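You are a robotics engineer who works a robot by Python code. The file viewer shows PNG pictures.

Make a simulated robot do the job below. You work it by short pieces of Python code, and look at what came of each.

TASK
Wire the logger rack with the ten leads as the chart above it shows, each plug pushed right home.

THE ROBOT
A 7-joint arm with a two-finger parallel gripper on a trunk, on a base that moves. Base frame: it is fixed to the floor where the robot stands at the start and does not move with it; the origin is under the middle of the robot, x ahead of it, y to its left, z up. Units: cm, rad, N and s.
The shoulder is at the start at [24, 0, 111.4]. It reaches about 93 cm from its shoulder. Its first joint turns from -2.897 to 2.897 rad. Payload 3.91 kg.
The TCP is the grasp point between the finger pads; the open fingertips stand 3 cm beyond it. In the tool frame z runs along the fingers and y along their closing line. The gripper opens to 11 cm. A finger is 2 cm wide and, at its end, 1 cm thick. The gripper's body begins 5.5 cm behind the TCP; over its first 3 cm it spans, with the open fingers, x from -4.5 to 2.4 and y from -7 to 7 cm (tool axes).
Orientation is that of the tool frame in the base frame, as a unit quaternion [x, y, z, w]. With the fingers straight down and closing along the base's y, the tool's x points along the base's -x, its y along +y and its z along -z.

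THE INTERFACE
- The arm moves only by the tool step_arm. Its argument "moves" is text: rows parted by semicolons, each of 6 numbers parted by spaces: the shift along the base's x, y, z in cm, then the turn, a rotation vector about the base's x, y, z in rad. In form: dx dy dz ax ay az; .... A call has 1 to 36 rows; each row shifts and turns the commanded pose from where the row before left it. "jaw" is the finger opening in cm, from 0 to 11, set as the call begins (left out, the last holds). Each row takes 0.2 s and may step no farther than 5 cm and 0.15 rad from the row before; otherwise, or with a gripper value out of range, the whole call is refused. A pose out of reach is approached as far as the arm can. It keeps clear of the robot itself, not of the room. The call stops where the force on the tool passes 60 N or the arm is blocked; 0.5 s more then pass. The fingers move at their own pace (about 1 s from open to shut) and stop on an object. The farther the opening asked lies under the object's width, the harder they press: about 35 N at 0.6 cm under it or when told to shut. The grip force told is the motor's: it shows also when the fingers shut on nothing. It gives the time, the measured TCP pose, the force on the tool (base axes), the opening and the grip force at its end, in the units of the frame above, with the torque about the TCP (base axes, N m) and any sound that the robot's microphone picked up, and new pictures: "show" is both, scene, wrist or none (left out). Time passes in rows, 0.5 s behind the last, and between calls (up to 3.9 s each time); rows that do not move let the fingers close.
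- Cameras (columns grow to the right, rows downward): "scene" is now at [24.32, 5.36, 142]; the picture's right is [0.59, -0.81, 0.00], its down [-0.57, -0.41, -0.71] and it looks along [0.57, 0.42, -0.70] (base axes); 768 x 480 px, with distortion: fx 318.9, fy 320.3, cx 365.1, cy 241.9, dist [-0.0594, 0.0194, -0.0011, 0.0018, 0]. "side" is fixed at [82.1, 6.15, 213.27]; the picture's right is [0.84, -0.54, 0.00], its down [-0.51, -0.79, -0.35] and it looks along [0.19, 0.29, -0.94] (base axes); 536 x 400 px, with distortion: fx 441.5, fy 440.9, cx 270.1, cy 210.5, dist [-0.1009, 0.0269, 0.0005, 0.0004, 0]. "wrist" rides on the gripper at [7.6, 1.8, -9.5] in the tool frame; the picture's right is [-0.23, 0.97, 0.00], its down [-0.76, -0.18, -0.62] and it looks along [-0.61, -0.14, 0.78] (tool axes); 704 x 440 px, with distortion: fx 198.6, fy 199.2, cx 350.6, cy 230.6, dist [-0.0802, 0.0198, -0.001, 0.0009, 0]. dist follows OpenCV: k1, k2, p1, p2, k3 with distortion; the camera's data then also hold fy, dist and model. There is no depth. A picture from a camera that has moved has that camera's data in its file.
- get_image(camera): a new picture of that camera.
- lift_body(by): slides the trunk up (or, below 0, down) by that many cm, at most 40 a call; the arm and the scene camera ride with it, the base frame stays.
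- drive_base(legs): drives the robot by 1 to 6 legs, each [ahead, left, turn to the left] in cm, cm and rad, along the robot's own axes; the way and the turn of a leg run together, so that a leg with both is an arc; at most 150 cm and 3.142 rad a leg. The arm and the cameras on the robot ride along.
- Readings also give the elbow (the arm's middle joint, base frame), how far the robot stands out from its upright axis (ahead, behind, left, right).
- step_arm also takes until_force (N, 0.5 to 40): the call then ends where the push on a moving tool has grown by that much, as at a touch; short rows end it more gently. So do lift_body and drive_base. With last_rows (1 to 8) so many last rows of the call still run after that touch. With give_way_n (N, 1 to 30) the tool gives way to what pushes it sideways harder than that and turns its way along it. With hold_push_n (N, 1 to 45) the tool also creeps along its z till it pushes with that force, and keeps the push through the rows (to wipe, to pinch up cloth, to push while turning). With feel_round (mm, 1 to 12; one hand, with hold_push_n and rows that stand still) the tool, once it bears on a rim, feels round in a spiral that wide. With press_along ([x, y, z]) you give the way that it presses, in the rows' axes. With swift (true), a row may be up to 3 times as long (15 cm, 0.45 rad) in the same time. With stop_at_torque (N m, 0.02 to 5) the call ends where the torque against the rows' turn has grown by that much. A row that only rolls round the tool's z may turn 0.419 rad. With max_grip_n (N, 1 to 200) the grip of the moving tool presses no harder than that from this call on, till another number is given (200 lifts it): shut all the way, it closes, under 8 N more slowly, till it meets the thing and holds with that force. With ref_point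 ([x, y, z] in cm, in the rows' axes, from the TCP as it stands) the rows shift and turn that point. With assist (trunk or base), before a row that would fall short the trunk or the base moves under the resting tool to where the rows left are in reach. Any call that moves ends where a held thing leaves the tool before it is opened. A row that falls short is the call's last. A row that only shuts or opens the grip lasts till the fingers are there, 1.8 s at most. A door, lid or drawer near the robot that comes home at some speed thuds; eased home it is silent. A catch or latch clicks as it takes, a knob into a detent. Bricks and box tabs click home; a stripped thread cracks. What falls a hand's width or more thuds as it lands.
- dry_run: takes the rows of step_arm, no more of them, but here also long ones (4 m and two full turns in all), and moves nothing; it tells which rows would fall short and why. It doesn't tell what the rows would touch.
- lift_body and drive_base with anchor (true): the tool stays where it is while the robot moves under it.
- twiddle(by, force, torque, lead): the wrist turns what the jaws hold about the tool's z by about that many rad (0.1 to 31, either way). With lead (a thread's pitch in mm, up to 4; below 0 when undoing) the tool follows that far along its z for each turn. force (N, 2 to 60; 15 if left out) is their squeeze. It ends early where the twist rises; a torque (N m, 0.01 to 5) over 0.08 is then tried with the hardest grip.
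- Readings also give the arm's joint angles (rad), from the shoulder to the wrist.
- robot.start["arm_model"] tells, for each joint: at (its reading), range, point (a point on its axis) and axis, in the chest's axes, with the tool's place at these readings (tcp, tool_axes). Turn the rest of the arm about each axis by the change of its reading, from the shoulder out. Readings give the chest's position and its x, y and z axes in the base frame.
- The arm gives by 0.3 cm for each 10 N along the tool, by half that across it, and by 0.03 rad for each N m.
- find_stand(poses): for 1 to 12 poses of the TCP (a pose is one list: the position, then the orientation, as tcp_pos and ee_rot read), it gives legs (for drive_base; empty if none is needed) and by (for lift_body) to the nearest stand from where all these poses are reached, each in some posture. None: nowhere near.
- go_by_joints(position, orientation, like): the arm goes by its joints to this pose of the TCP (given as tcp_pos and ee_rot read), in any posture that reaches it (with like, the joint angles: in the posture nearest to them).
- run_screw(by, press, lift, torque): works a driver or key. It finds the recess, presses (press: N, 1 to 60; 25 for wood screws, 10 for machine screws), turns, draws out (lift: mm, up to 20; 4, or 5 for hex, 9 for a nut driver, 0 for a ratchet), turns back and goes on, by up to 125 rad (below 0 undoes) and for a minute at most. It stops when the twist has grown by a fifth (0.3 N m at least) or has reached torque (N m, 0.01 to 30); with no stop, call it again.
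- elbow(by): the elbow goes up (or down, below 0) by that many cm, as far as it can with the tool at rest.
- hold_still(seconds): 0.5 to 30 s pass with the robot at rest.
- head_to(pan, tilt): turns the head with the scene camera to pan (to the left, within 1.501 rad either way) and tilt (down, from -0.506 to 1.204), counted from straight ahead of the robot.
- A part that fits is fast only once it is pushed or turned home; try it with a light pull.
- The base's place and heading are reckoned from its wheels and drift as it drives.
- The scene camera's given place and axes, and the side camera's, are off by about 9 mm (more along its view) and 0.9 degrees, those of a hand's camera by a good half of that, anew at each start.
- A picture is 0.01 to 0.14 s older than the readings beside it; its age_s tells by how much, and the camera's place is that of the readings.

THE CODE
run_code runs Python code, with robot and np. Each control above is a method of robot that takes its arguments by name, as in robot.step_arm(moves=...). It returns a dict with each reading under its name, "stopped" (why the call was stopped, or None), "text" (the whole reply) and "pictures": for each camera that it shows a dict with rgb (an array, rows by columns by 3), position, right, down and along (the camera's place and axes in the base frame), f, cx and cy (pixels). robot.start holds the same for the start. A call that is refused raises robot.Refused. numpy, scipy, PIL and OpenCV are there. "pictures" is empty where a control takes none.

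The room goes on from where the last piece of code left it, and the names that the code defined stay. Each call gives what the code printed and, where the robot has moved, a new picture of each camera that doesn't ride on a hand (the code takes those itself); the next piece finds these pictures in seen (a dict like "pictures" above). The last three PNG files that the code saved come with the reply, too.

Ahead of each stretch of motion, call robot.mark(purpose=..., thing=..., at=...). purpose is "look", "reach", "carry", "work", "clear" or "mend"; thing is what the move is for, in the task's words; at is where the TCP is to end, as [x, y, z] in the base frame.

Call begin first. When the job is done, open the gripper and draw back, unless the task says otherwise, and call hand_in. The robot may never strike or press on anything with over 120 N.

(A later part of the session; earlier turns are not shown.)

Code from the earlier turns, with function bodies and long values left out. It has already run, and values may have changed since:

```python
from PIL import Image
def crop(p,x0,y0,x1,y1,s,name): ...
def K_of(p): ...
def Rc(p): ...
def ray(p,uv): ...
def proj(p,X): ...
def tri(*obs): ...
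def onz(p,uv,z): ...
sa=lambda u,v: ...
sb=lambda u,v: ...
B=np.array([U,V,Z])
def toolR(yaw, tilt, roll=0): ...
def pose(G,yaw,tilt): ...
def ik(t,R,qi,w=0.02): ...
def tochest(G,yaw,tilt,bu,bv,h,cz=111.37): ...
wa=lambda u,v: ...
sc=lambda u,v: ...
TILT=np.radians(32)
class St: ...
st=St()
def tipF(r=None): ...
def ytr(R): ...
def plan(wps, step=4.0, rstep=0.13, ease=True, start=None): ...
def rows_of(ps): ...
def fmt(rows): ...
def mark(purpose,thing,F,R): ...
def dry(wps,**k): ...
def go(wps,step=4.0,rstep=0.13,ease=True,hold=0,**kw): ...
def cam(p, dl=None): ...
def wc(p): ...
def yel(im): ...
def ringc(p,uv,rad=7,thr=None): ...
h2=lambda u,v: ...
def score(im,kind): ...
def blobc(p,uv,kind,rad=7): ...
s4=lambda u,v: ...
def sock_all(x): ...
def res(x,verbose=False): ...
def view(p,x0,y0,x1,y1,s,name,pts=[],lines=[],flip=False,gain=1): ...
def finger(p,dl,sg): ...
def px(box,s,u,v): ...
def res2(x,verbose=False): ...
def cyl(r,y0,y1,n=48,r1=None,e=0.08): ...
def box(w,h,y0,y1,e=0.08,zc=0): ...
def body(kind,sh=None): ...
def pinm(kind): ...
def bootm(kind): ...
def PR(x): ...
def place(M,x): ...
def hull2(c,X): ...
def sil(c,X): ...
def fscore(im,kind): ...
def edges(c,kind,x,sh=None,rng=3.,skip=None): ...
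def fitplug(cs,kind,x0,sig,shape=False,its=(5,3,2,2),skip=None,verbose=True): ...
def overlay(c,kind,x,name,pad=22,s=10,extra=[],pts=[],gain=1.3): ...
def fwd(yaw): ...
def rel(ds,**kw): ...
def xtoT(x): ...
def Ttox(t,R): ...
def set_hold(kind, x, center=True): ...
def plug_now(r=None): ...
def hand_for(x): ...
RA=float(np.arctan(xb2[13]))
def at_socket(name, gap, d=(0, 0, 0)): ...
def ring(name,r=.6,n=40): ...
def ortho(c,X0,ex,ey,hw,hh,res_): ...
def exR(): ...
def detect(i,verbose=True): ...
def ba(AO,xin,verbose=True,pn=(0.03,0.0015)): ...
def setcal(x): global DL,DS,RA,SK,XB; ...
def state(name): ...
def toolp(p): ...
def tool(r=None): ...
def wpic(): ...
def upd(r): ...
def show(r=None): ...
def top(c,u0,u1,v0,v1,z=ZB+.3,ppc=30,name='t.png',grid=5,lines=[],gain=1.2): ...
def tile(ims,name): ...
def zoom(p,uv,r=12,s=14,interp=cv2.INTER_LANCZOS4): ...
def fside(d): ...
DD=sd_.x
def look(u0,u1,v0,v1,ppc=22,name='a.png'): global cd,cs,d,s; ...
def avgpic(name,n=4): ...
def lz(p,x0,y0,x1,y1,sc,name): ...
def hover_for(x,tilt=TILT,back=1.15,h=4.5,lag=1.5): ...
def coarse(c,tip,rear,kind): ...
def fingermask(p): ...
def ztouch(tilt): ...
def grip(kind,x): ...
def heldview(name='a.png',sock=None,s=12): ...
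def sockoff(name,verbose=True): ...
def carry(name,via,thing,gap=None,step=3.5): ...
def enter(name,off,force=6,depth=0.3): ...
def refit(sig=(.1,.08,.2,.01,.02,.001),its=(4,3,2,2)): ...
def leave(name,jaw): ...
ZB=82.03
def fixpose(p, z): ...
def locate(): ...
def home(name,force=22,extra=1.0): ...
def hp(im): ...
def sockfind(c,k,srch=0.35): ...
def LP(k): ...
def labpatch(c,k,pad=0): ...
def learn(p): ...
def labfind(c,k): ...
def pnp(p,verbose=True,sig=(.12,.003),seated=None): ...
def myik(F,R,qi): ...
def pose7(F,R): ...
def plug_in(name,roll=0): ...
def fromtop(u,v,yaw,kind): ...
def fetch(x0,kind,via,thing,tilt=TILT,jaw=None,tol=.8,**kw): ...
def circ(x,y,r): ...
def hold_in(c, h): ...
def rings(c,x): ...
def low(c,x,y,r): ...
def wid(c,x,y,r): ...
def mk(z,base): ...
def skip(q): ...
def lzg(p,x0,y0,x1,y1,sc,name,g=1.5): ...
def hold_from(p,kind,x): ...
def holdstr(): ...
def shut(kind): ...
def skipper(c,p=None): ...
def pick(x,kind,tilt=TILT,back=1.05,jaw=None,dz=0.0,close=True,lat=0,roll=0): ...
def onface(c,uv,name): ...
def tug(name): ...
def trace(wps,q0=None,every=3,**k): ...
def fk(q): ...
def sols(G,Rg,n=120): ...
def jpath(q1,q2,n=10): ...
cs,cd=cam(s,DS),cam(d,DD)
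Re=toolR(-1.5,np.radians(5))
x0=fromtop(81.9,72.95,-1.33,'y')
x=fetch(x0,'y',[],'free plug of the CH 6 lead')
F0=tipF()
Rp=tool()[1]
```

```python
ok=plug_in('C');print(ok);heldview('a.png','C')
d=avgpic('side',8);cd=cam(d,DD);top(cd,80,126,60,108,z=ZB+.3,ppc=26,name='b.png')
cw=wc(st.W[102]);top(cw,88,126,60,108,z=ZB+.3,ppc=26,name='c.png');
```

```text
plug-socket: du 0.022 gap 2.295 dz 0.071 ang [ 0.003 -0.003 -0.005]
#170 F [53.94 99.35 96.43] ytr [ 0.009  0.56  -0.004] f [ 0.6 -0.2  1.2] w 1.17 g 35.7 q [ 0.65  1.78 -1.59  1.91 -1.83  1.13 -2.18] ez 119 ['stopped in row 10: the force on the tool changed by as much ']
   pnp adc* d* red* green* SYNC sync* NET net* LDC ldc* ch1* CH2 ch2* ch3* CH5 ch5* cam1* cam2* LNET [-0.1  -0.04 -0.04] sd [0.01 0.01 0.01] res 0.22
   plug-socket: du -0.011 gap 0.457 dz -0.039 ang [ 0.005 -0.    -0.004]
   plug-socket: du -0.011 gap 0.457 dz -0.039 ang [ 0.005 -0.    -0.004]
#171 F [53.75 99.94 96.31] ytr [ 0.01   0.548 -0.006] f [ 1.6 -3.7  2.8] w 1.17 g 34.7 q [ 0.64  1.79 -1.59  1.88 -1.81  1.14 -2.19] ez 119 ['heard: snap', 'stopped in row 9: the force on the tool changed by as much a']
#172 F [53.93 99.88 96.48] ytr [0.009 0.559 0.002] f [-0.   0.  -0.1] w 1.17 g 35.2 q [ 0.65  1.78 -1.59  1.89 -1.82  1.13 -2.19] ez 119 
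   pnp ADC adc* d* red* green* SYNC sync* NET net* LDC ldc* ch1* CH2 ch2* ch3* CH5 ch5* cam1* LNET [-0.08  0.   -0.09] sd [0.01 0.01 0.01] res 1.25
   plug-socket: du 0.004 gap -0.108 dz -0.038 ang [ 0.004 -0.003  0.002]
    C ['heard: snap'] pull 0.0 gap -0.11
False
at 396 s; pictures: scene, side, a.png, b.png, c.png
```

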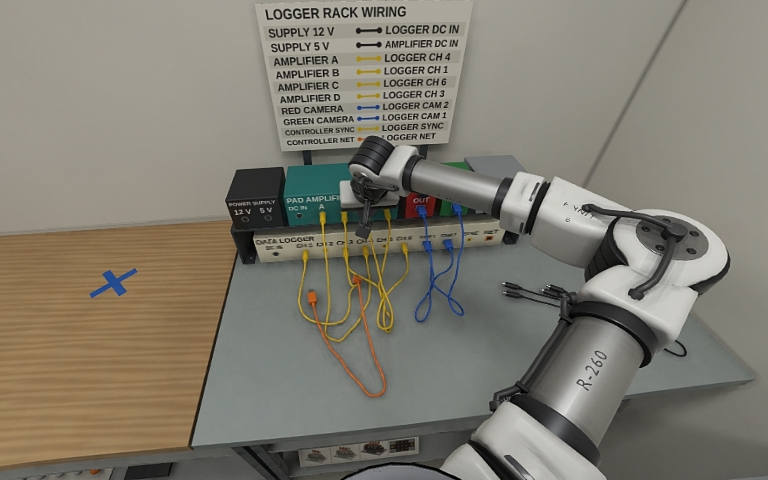

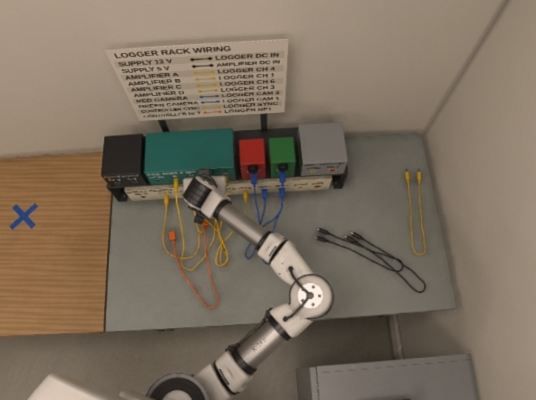

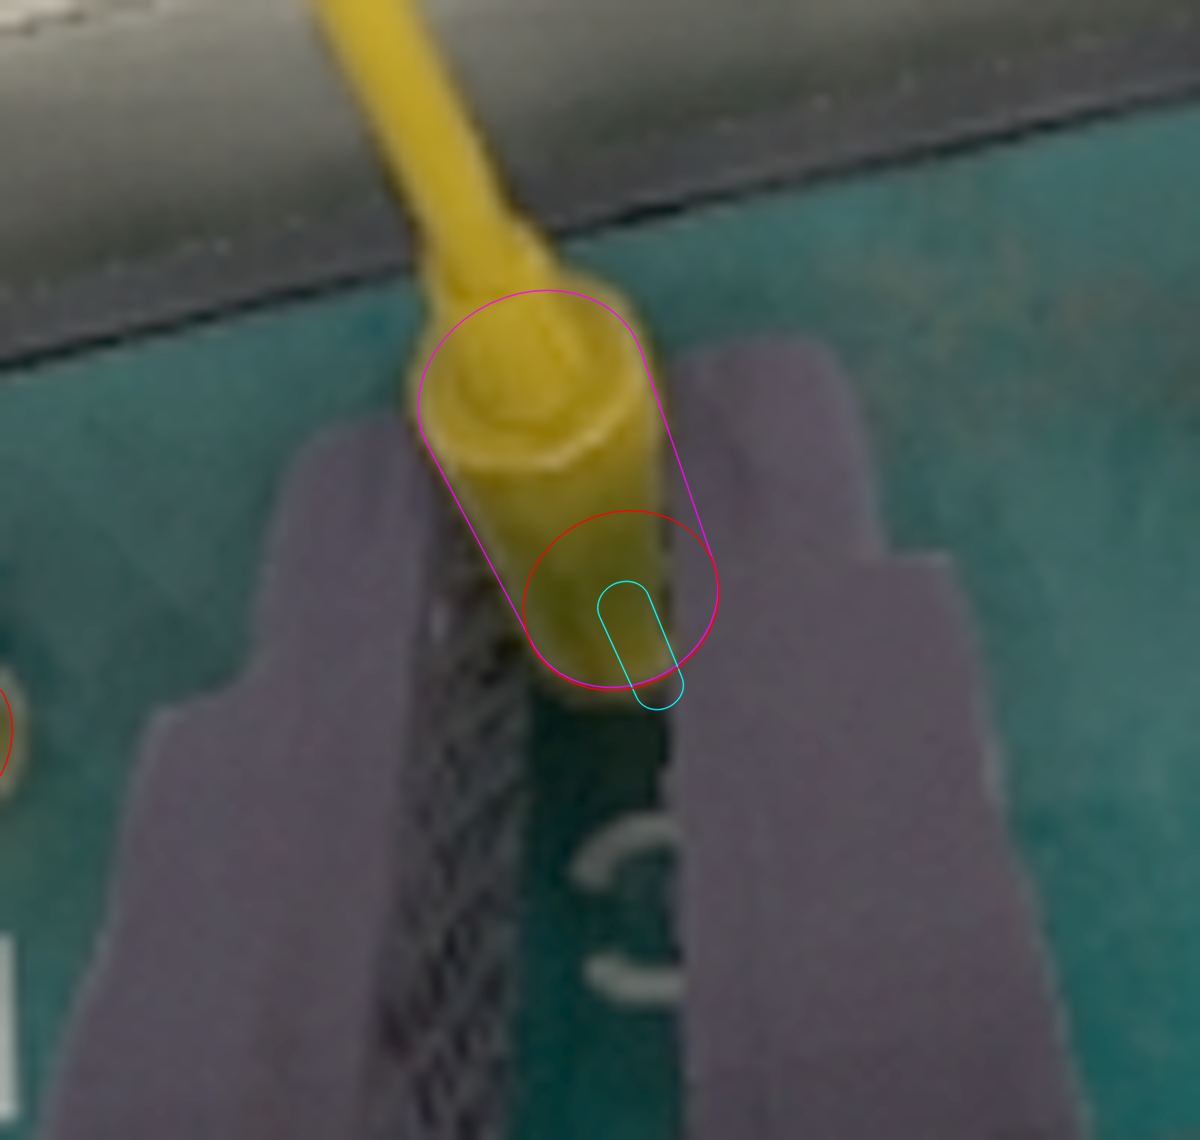

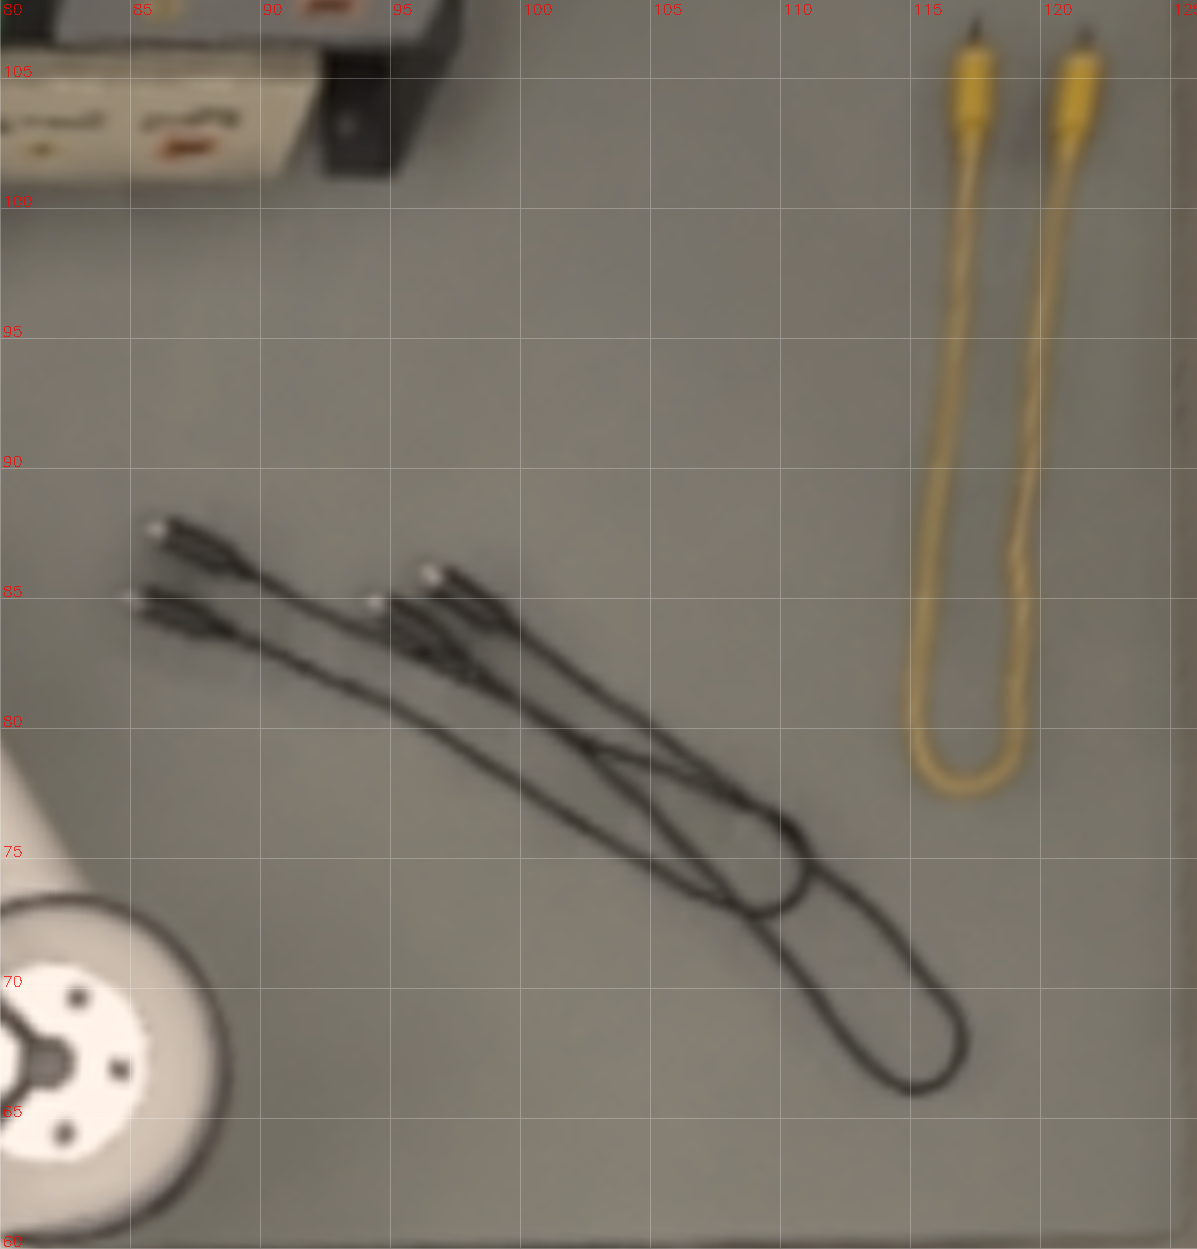

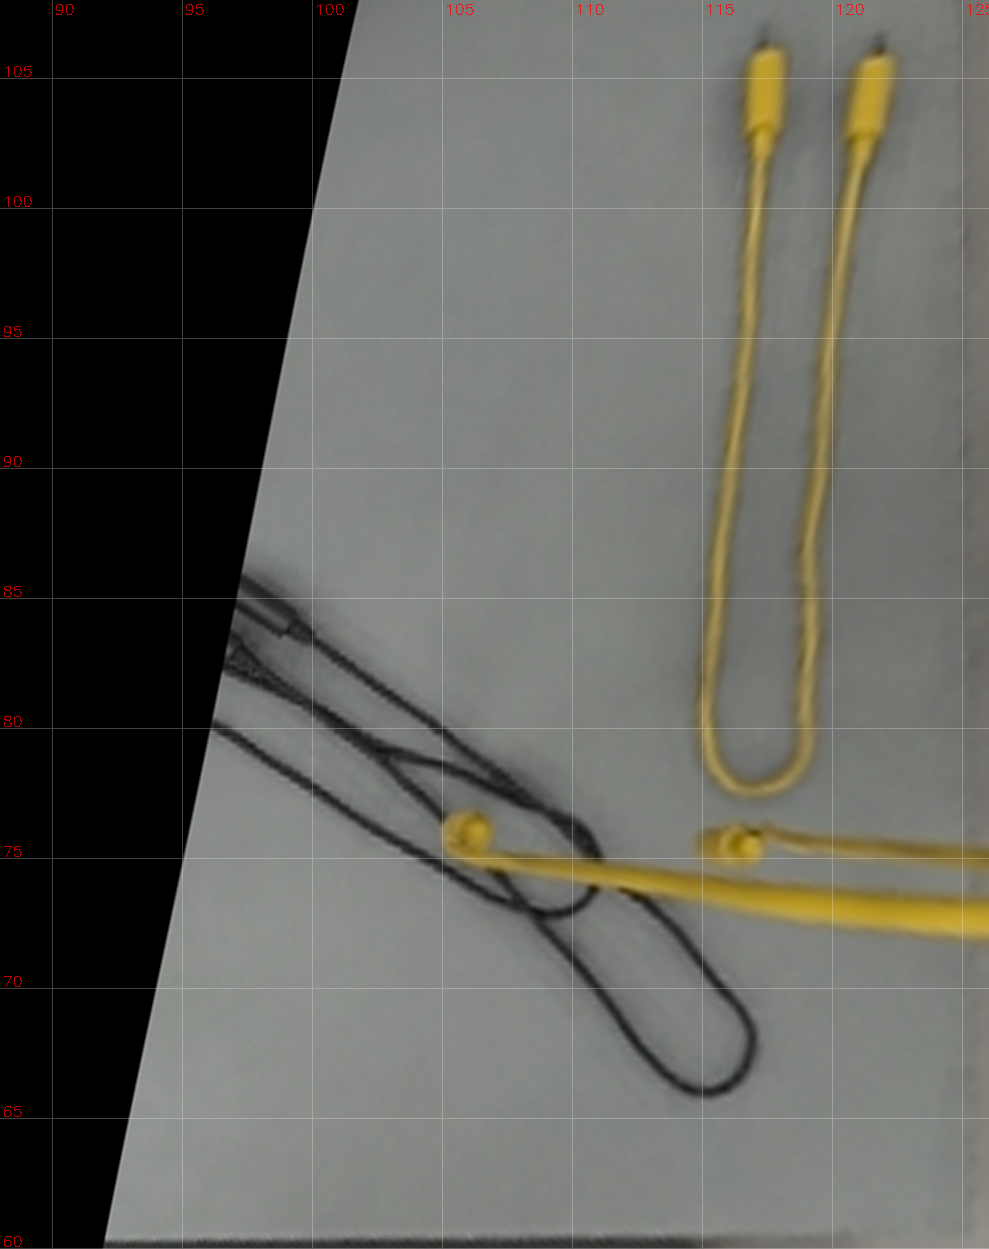

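```python
f=fwd(RA);r=rel([-.1*f,0*f,0*f]);locate();g=state('C')[1];pull=(B@np.array(r['mean force']))@f;print('pull',pull)
def tug(name):
    f=fwd(RA);push=-(B@np.array(st.r['contact_force']))@f;b=max(push,0)*0.039+0.13
    r=rel([-b/2*f,-b/2*f,0*f,0*f]);locate();g1=state(name)[1];return round((B@np.array(r['mean force']))@f,1),round(g1,2)
if pull>.8 and g<.1:
    st.seated['C']='y'
    Rg=toolR(-.85,np.radians(12));H=(np.array([116.0,66.4,86.3]),Rg)
    F0,R0=tipF(),tool()[1]
    via=[(np.array([72,82,101.]),toolR(-.5,np.radians(26))),(np.array([100,71,94.]),toolR(-.85,np.radians(16))),H]
    t=dry([(F0-1.0*f+[0,0,1.8],R0),(F0-6*f+[0,0,4.5],R0)]+via+[(np.array([116.3,66.6,82.2]),Rg),(np.array([112,69,95]),Rg),(np.array([104,72,115]),Rg)],step=4.5);print(t)
    if t=='every row is in reach':
        wp=leave('C',2.3)+via
        mark('reach','black lead (its bend, to lift it across)',*H);go(wp,step=4.4)
        c=wc(st.p);top(c,106,124,61,79,z=ZB+.2,ppc=50,name='a.png',grid=1);Image.fromarray(st.p['rgb']).resize((1408,880),Image.LANCZOS).save('b.png')
```

```text
#173 F [53.82 99.94 96.43] ytr [0.009 0.563 0.002] f [0.3 3.  1.8] w 1.17 g 35.0 q [ 0.65  1.78 -1.59  1.9  -1.83  1.13 -2.18] ez 119 
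   pnp ADC adc* d* red* green* SYNC sync* NET net* LDC ldc* ch1* CH2 ch3* CH5 ch5* cam1* LNET [ 0.03 -0.07 -0.05] sd [0.01 0.01 0.01] res 1.26
   plug-socket: du 0.003 gap -0.109 dz -0.042 ang [0.004 0.002 0.001]
pull 3.0333933735144867
every row is in reach
#174 F [53.84 99.72 96.29] ytr [0.01  0.555 0.003] f [0.  1.5 1. ] w 2.25 g 0.0 q [ 0.65  1.78 -1.59  1.89 -1.82  1.13 -2.19] ez 119 
#175 F [115.74  66.41  86.3 ] ytr [-0.844  0.21  -0.002] f [ 0.3  1.2 -0.3] w 2.25 g 0.1 q [ 1.33  1.59 -1.66  1.01 -1.53  1.3  -3.  ] ez 111
at 402 s; pictures: scene, side, a.png, b.png
```

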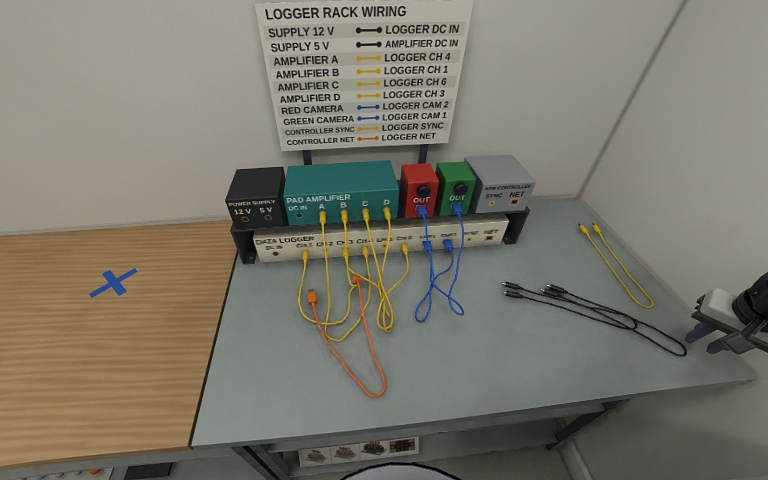

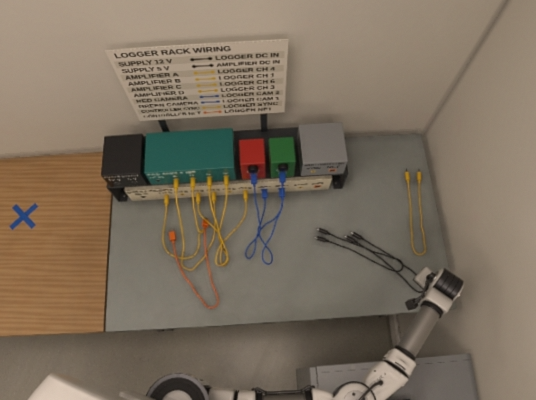

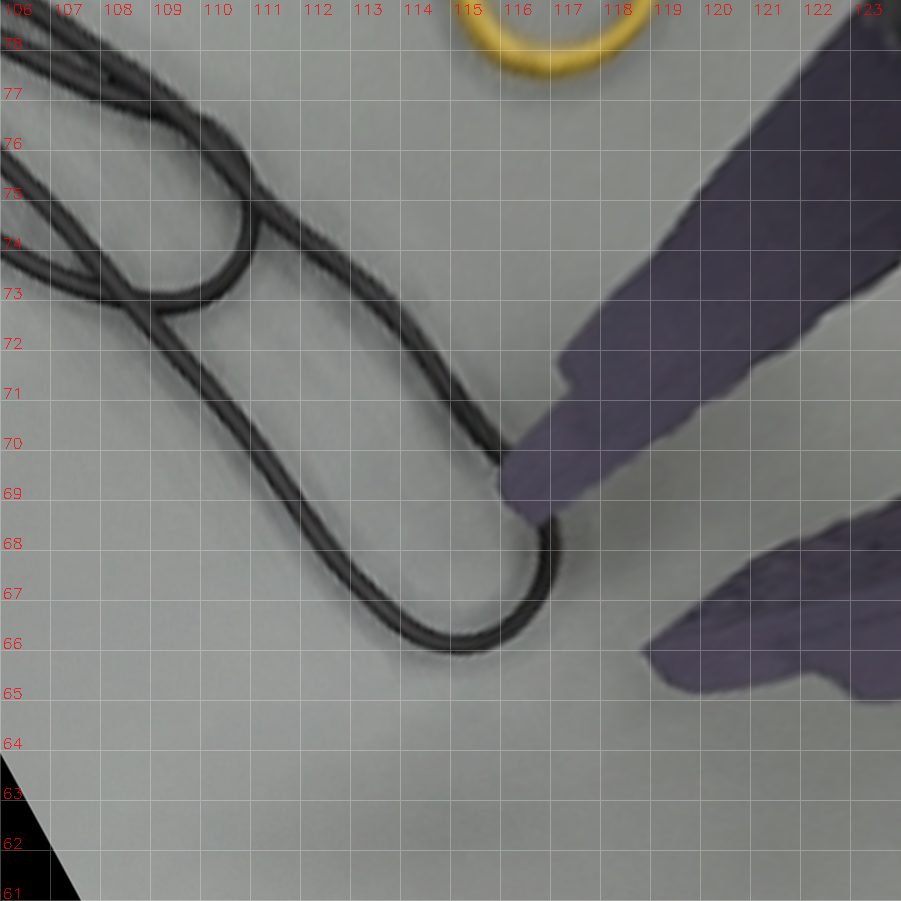

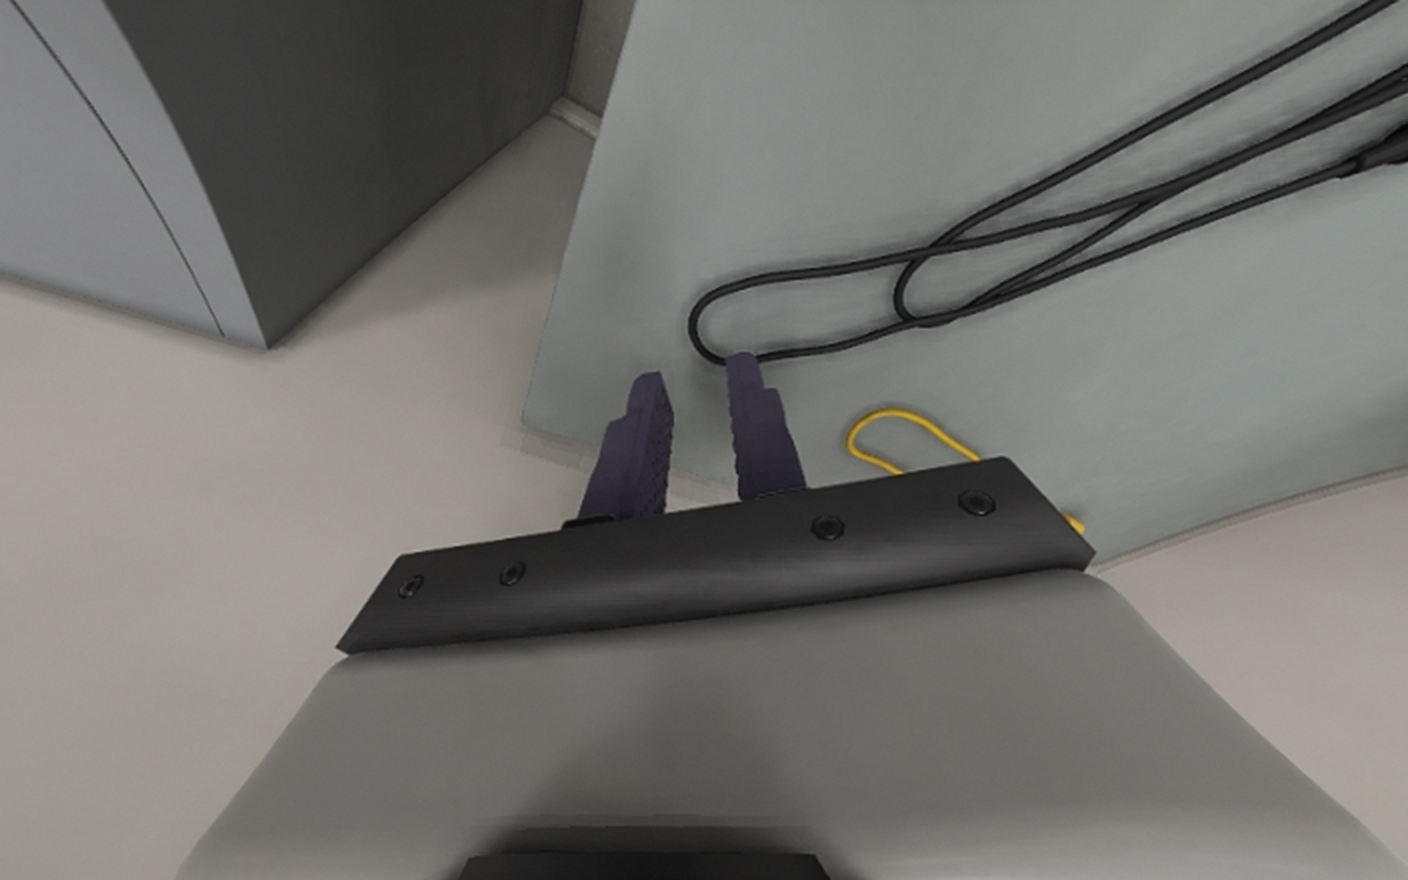

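```python
Rg=toolR(-.98,np.radians(11));G=np.array([116.3,66.65,82.1])
mark('reach','black lead',G,Rg)
go([(G+[0,0,1.8],Rg),(G,Rg)],step=1.2,until_force=4,jaw=2.0)
rel([[0,0,0]],jaw=0)
if st.r['grasp_force']<25: rel([[0,0,0]])
if st.r['width']>0.12:
    E=np.array([99,76,115.]);Re=toolR(-1.1,np.radians(8));mark('carry','black lead (lift it across to the left)',E,Re)
    wp=[(G+[-.5,.5,3],Rg),(np.array([112,70.5,96.]),toolR(-1.1,np.radians(10))),(np.array([104,76,110.]),Re),(E,Re)]
    t=dry(wp,step=3);print(t)
    if t=='every row is in reach': go(wp,step=3)
s=avgpic('scene',1);lzg(s,480,120,760,370,4,'a.png',1.1)
Image.fromarray(st.p['rgb']).resize((1408,880),Image.LANCZOS).save('b.png')
```

```text
#176 F [116.47  66.62  82.26] ytr [-0.977  0.198 -0.001] f [ 0.6 -0.5  0.5] w 1.97 g 0.0 q [ 1.28  1.54 -1.7   0.94 -1.57  1.25 -2.88] ez 110 
#177 F [116.47  66.59  82.2 ] ytr [-0.979  0.193  0.004] f [ 0.5 -0.5  1.3] w 0.27 g 35.0 q [ 1.28  1.54 -1.7   0.93 -1.56  1.26 -2.89] ez 110 
every row is in reach
#178 F [ 99.24  76.41 114.96] ytr [-1.106  0.14  -0.002] f [-0.2 -0.3 -0.6] w 0.27 g 35.0 q [ 1.18  2.02 -1.45  1.17 -1.29  1.75 -2.38] ez 127
at 410 s; pictures: scene, side, a.png, b.png
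```

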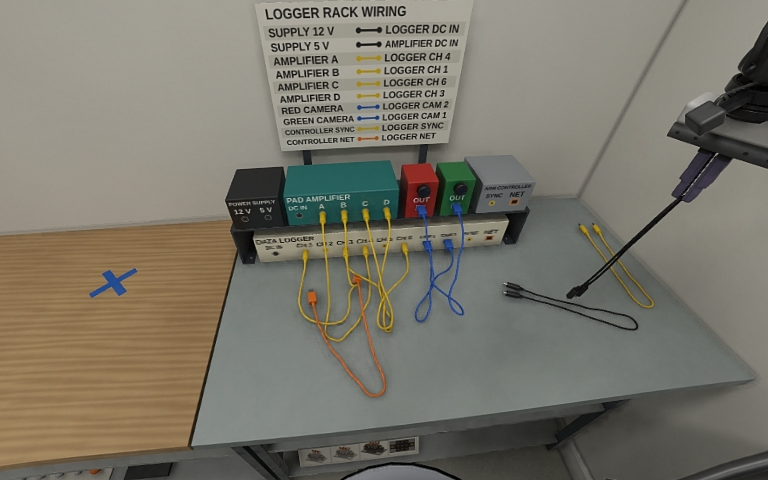

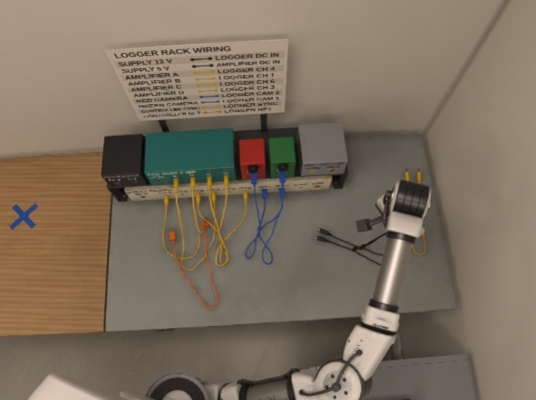

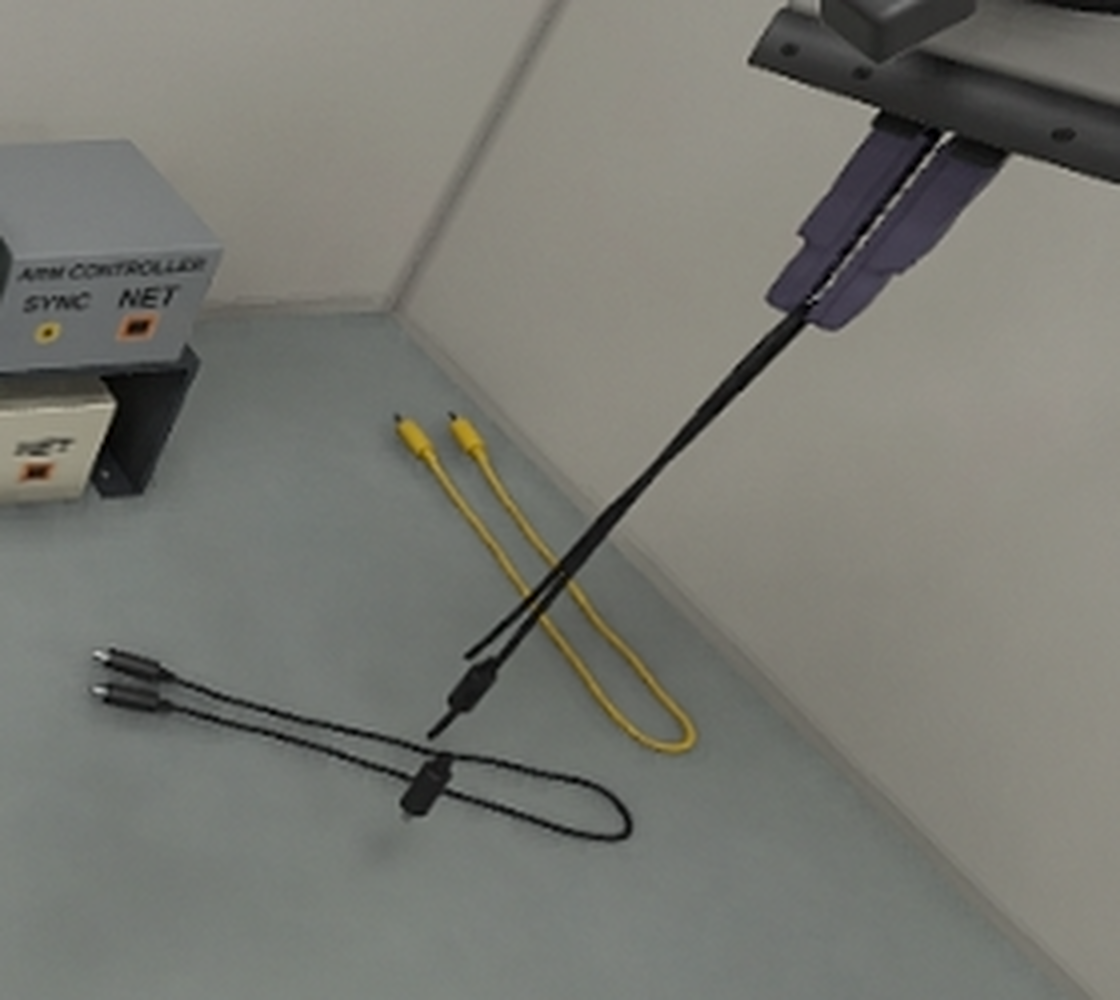

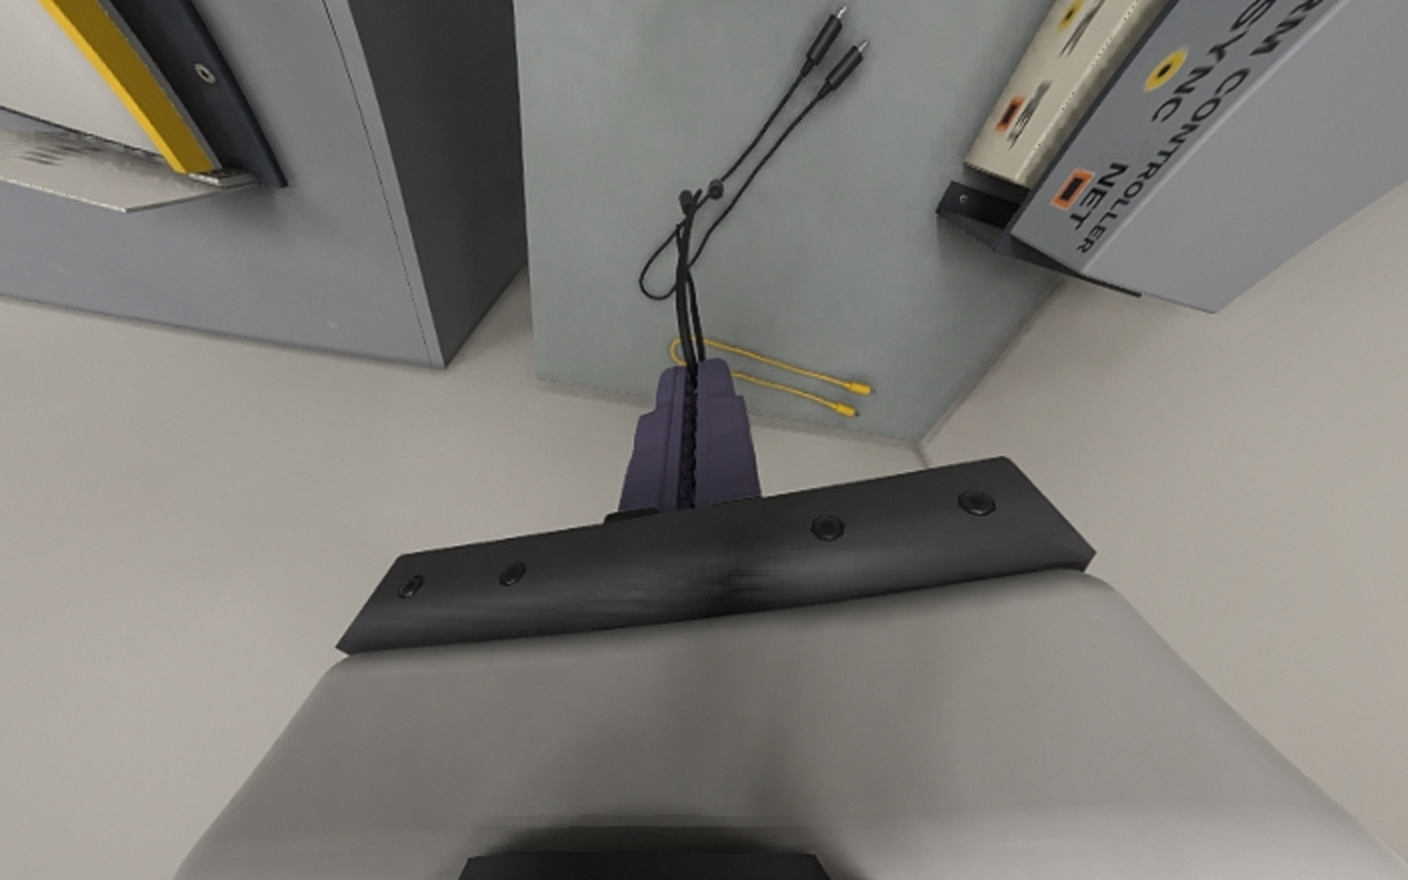

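```python
Rl=toolR(-.52,np.radians(6));E=np.array([28.5,70.5,82.5]);Ld=np.array([6,83.4,111.]);dirn=(E-Ld)[:2]/np.linalg.norm((E-Ld)[:2])
def lay(Ld,E,Rl):
    D=(E-Ld)[:2];return [(Ld,Rl),(np.r_[Ld[:2]+.34*D,103.5],Rl),(np.r_[Ld[:2]+.735*D,92.5],Rl),(np.r_[Ld[:2]+.96*D,84.1],Rl),(E,Rl)]
w1=[(np.array([84,70,116.]),toolR(-1.0,np.radians(6))),(np.array([36,71,116.]),toolR(-.6,np.radians(6))),(np.array([14,79,115.]),Rl)]
wp=w1+lay(Ld,E,Rl);t=dry(wp,step=4.6);print(t,len(plan(wp,4.6)))
mark('carry','black lead (lay it out in front of the power sockets)',E,Rl)
if t=='every row is in reach': go(wp,step=4.6)
look(-8,45,58,102,ppc=24,name='a.png')
```

```text
every row is in reach 33
#179 F [28.35 70.2  82.32] ytr [-0.516  0.105 -0.004] f [-0.3  0.5 -0.1] w 0.27 g 34.8 q [ 0.03  1.7  -1.79  2.28 -1.69  1.4  -0.76] ez 115
at 419 s; pictures: scene, side, a.png
```

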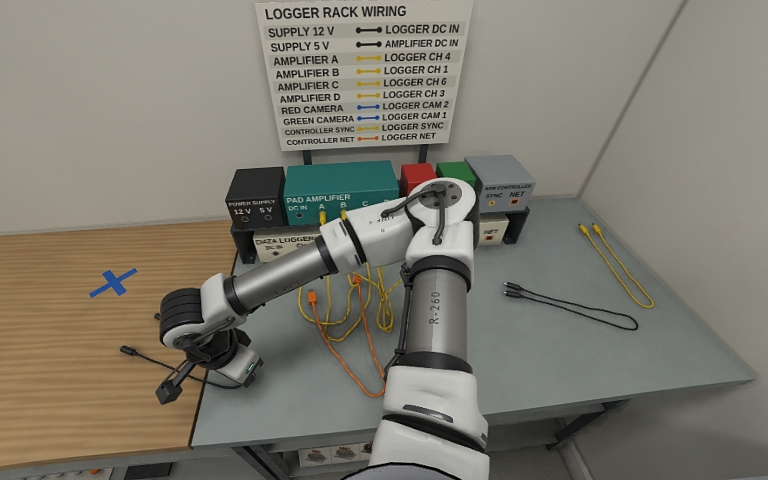

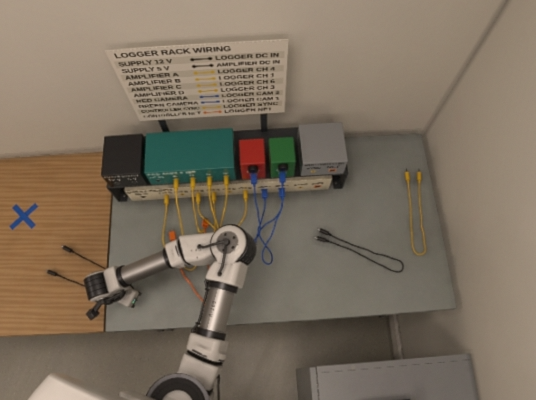

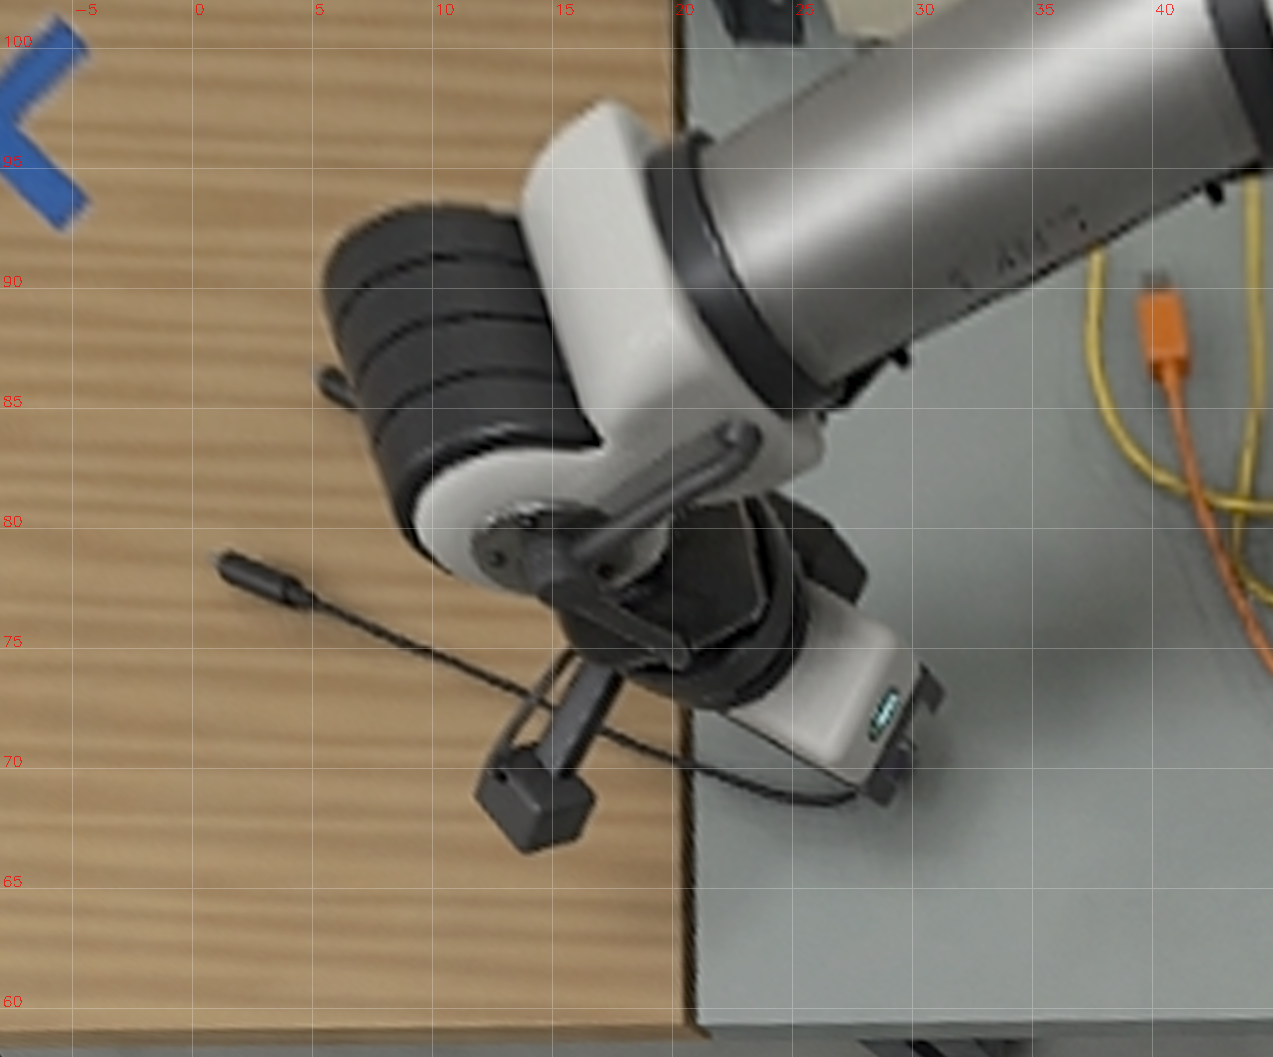

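```python
top(cd,-5,20,70,92,z=ZB+.6,ppc=40,name='c.png')
mark('clear','black lead',tipF()+[0,0,4],Rl);rel([[0,0,0]],jaw=2.4)
x0=fromtop(6.7,85.3,1.0,'k');F0=tipF()
x=fetch(x0,'k',[(F0+[0,0,3.5],Rl),(F0+[-4,3,6],toolR(-.2,np.radians(12)))],'black plug for logger DC IN',jaw=2.7);print(x)
c=wc(st.p);z=fitplug([c],'k',x,[.4,.4,.01,.15,.01,.01],shape=True,its=(7,4,3,2));lzg(st.p,310,120,400,230,10,'a.png',1.5);
```

```text
#180 F [28.37 70.21 82.32] ytr [-0.516  0.105 -0.005] f [ 0.  -0.1  0.1] w 2.37 g 0.0 q [ 0.03  1.7  -1.79  2.28 -1.69  1.4  -0.76] ez 115 
#181 F [ 7.58 84.71 87.09] ytr [1.002 0.558 0.001] f [-0.2 -0.6 -0.6] w 2.67 g 0.1 q [-0.2   1.7  -1.77  1.82 -1.89  0.92 -2.36] ez 115 
   pnp: nothing
fit [ 5.723 85.98  82.63   1.074 -0.    -0.   ] n [66] med 0.13
[ 5.723 85.98  82.63   1.074 -0.    -0.   ]
fit [ 5.741 85.971 82.63   1.075 -0.    -0.     1.222  2.934] n [66] med 0.11
at 423 s; pictures: scene, side, c.png, b.png, a.png
```

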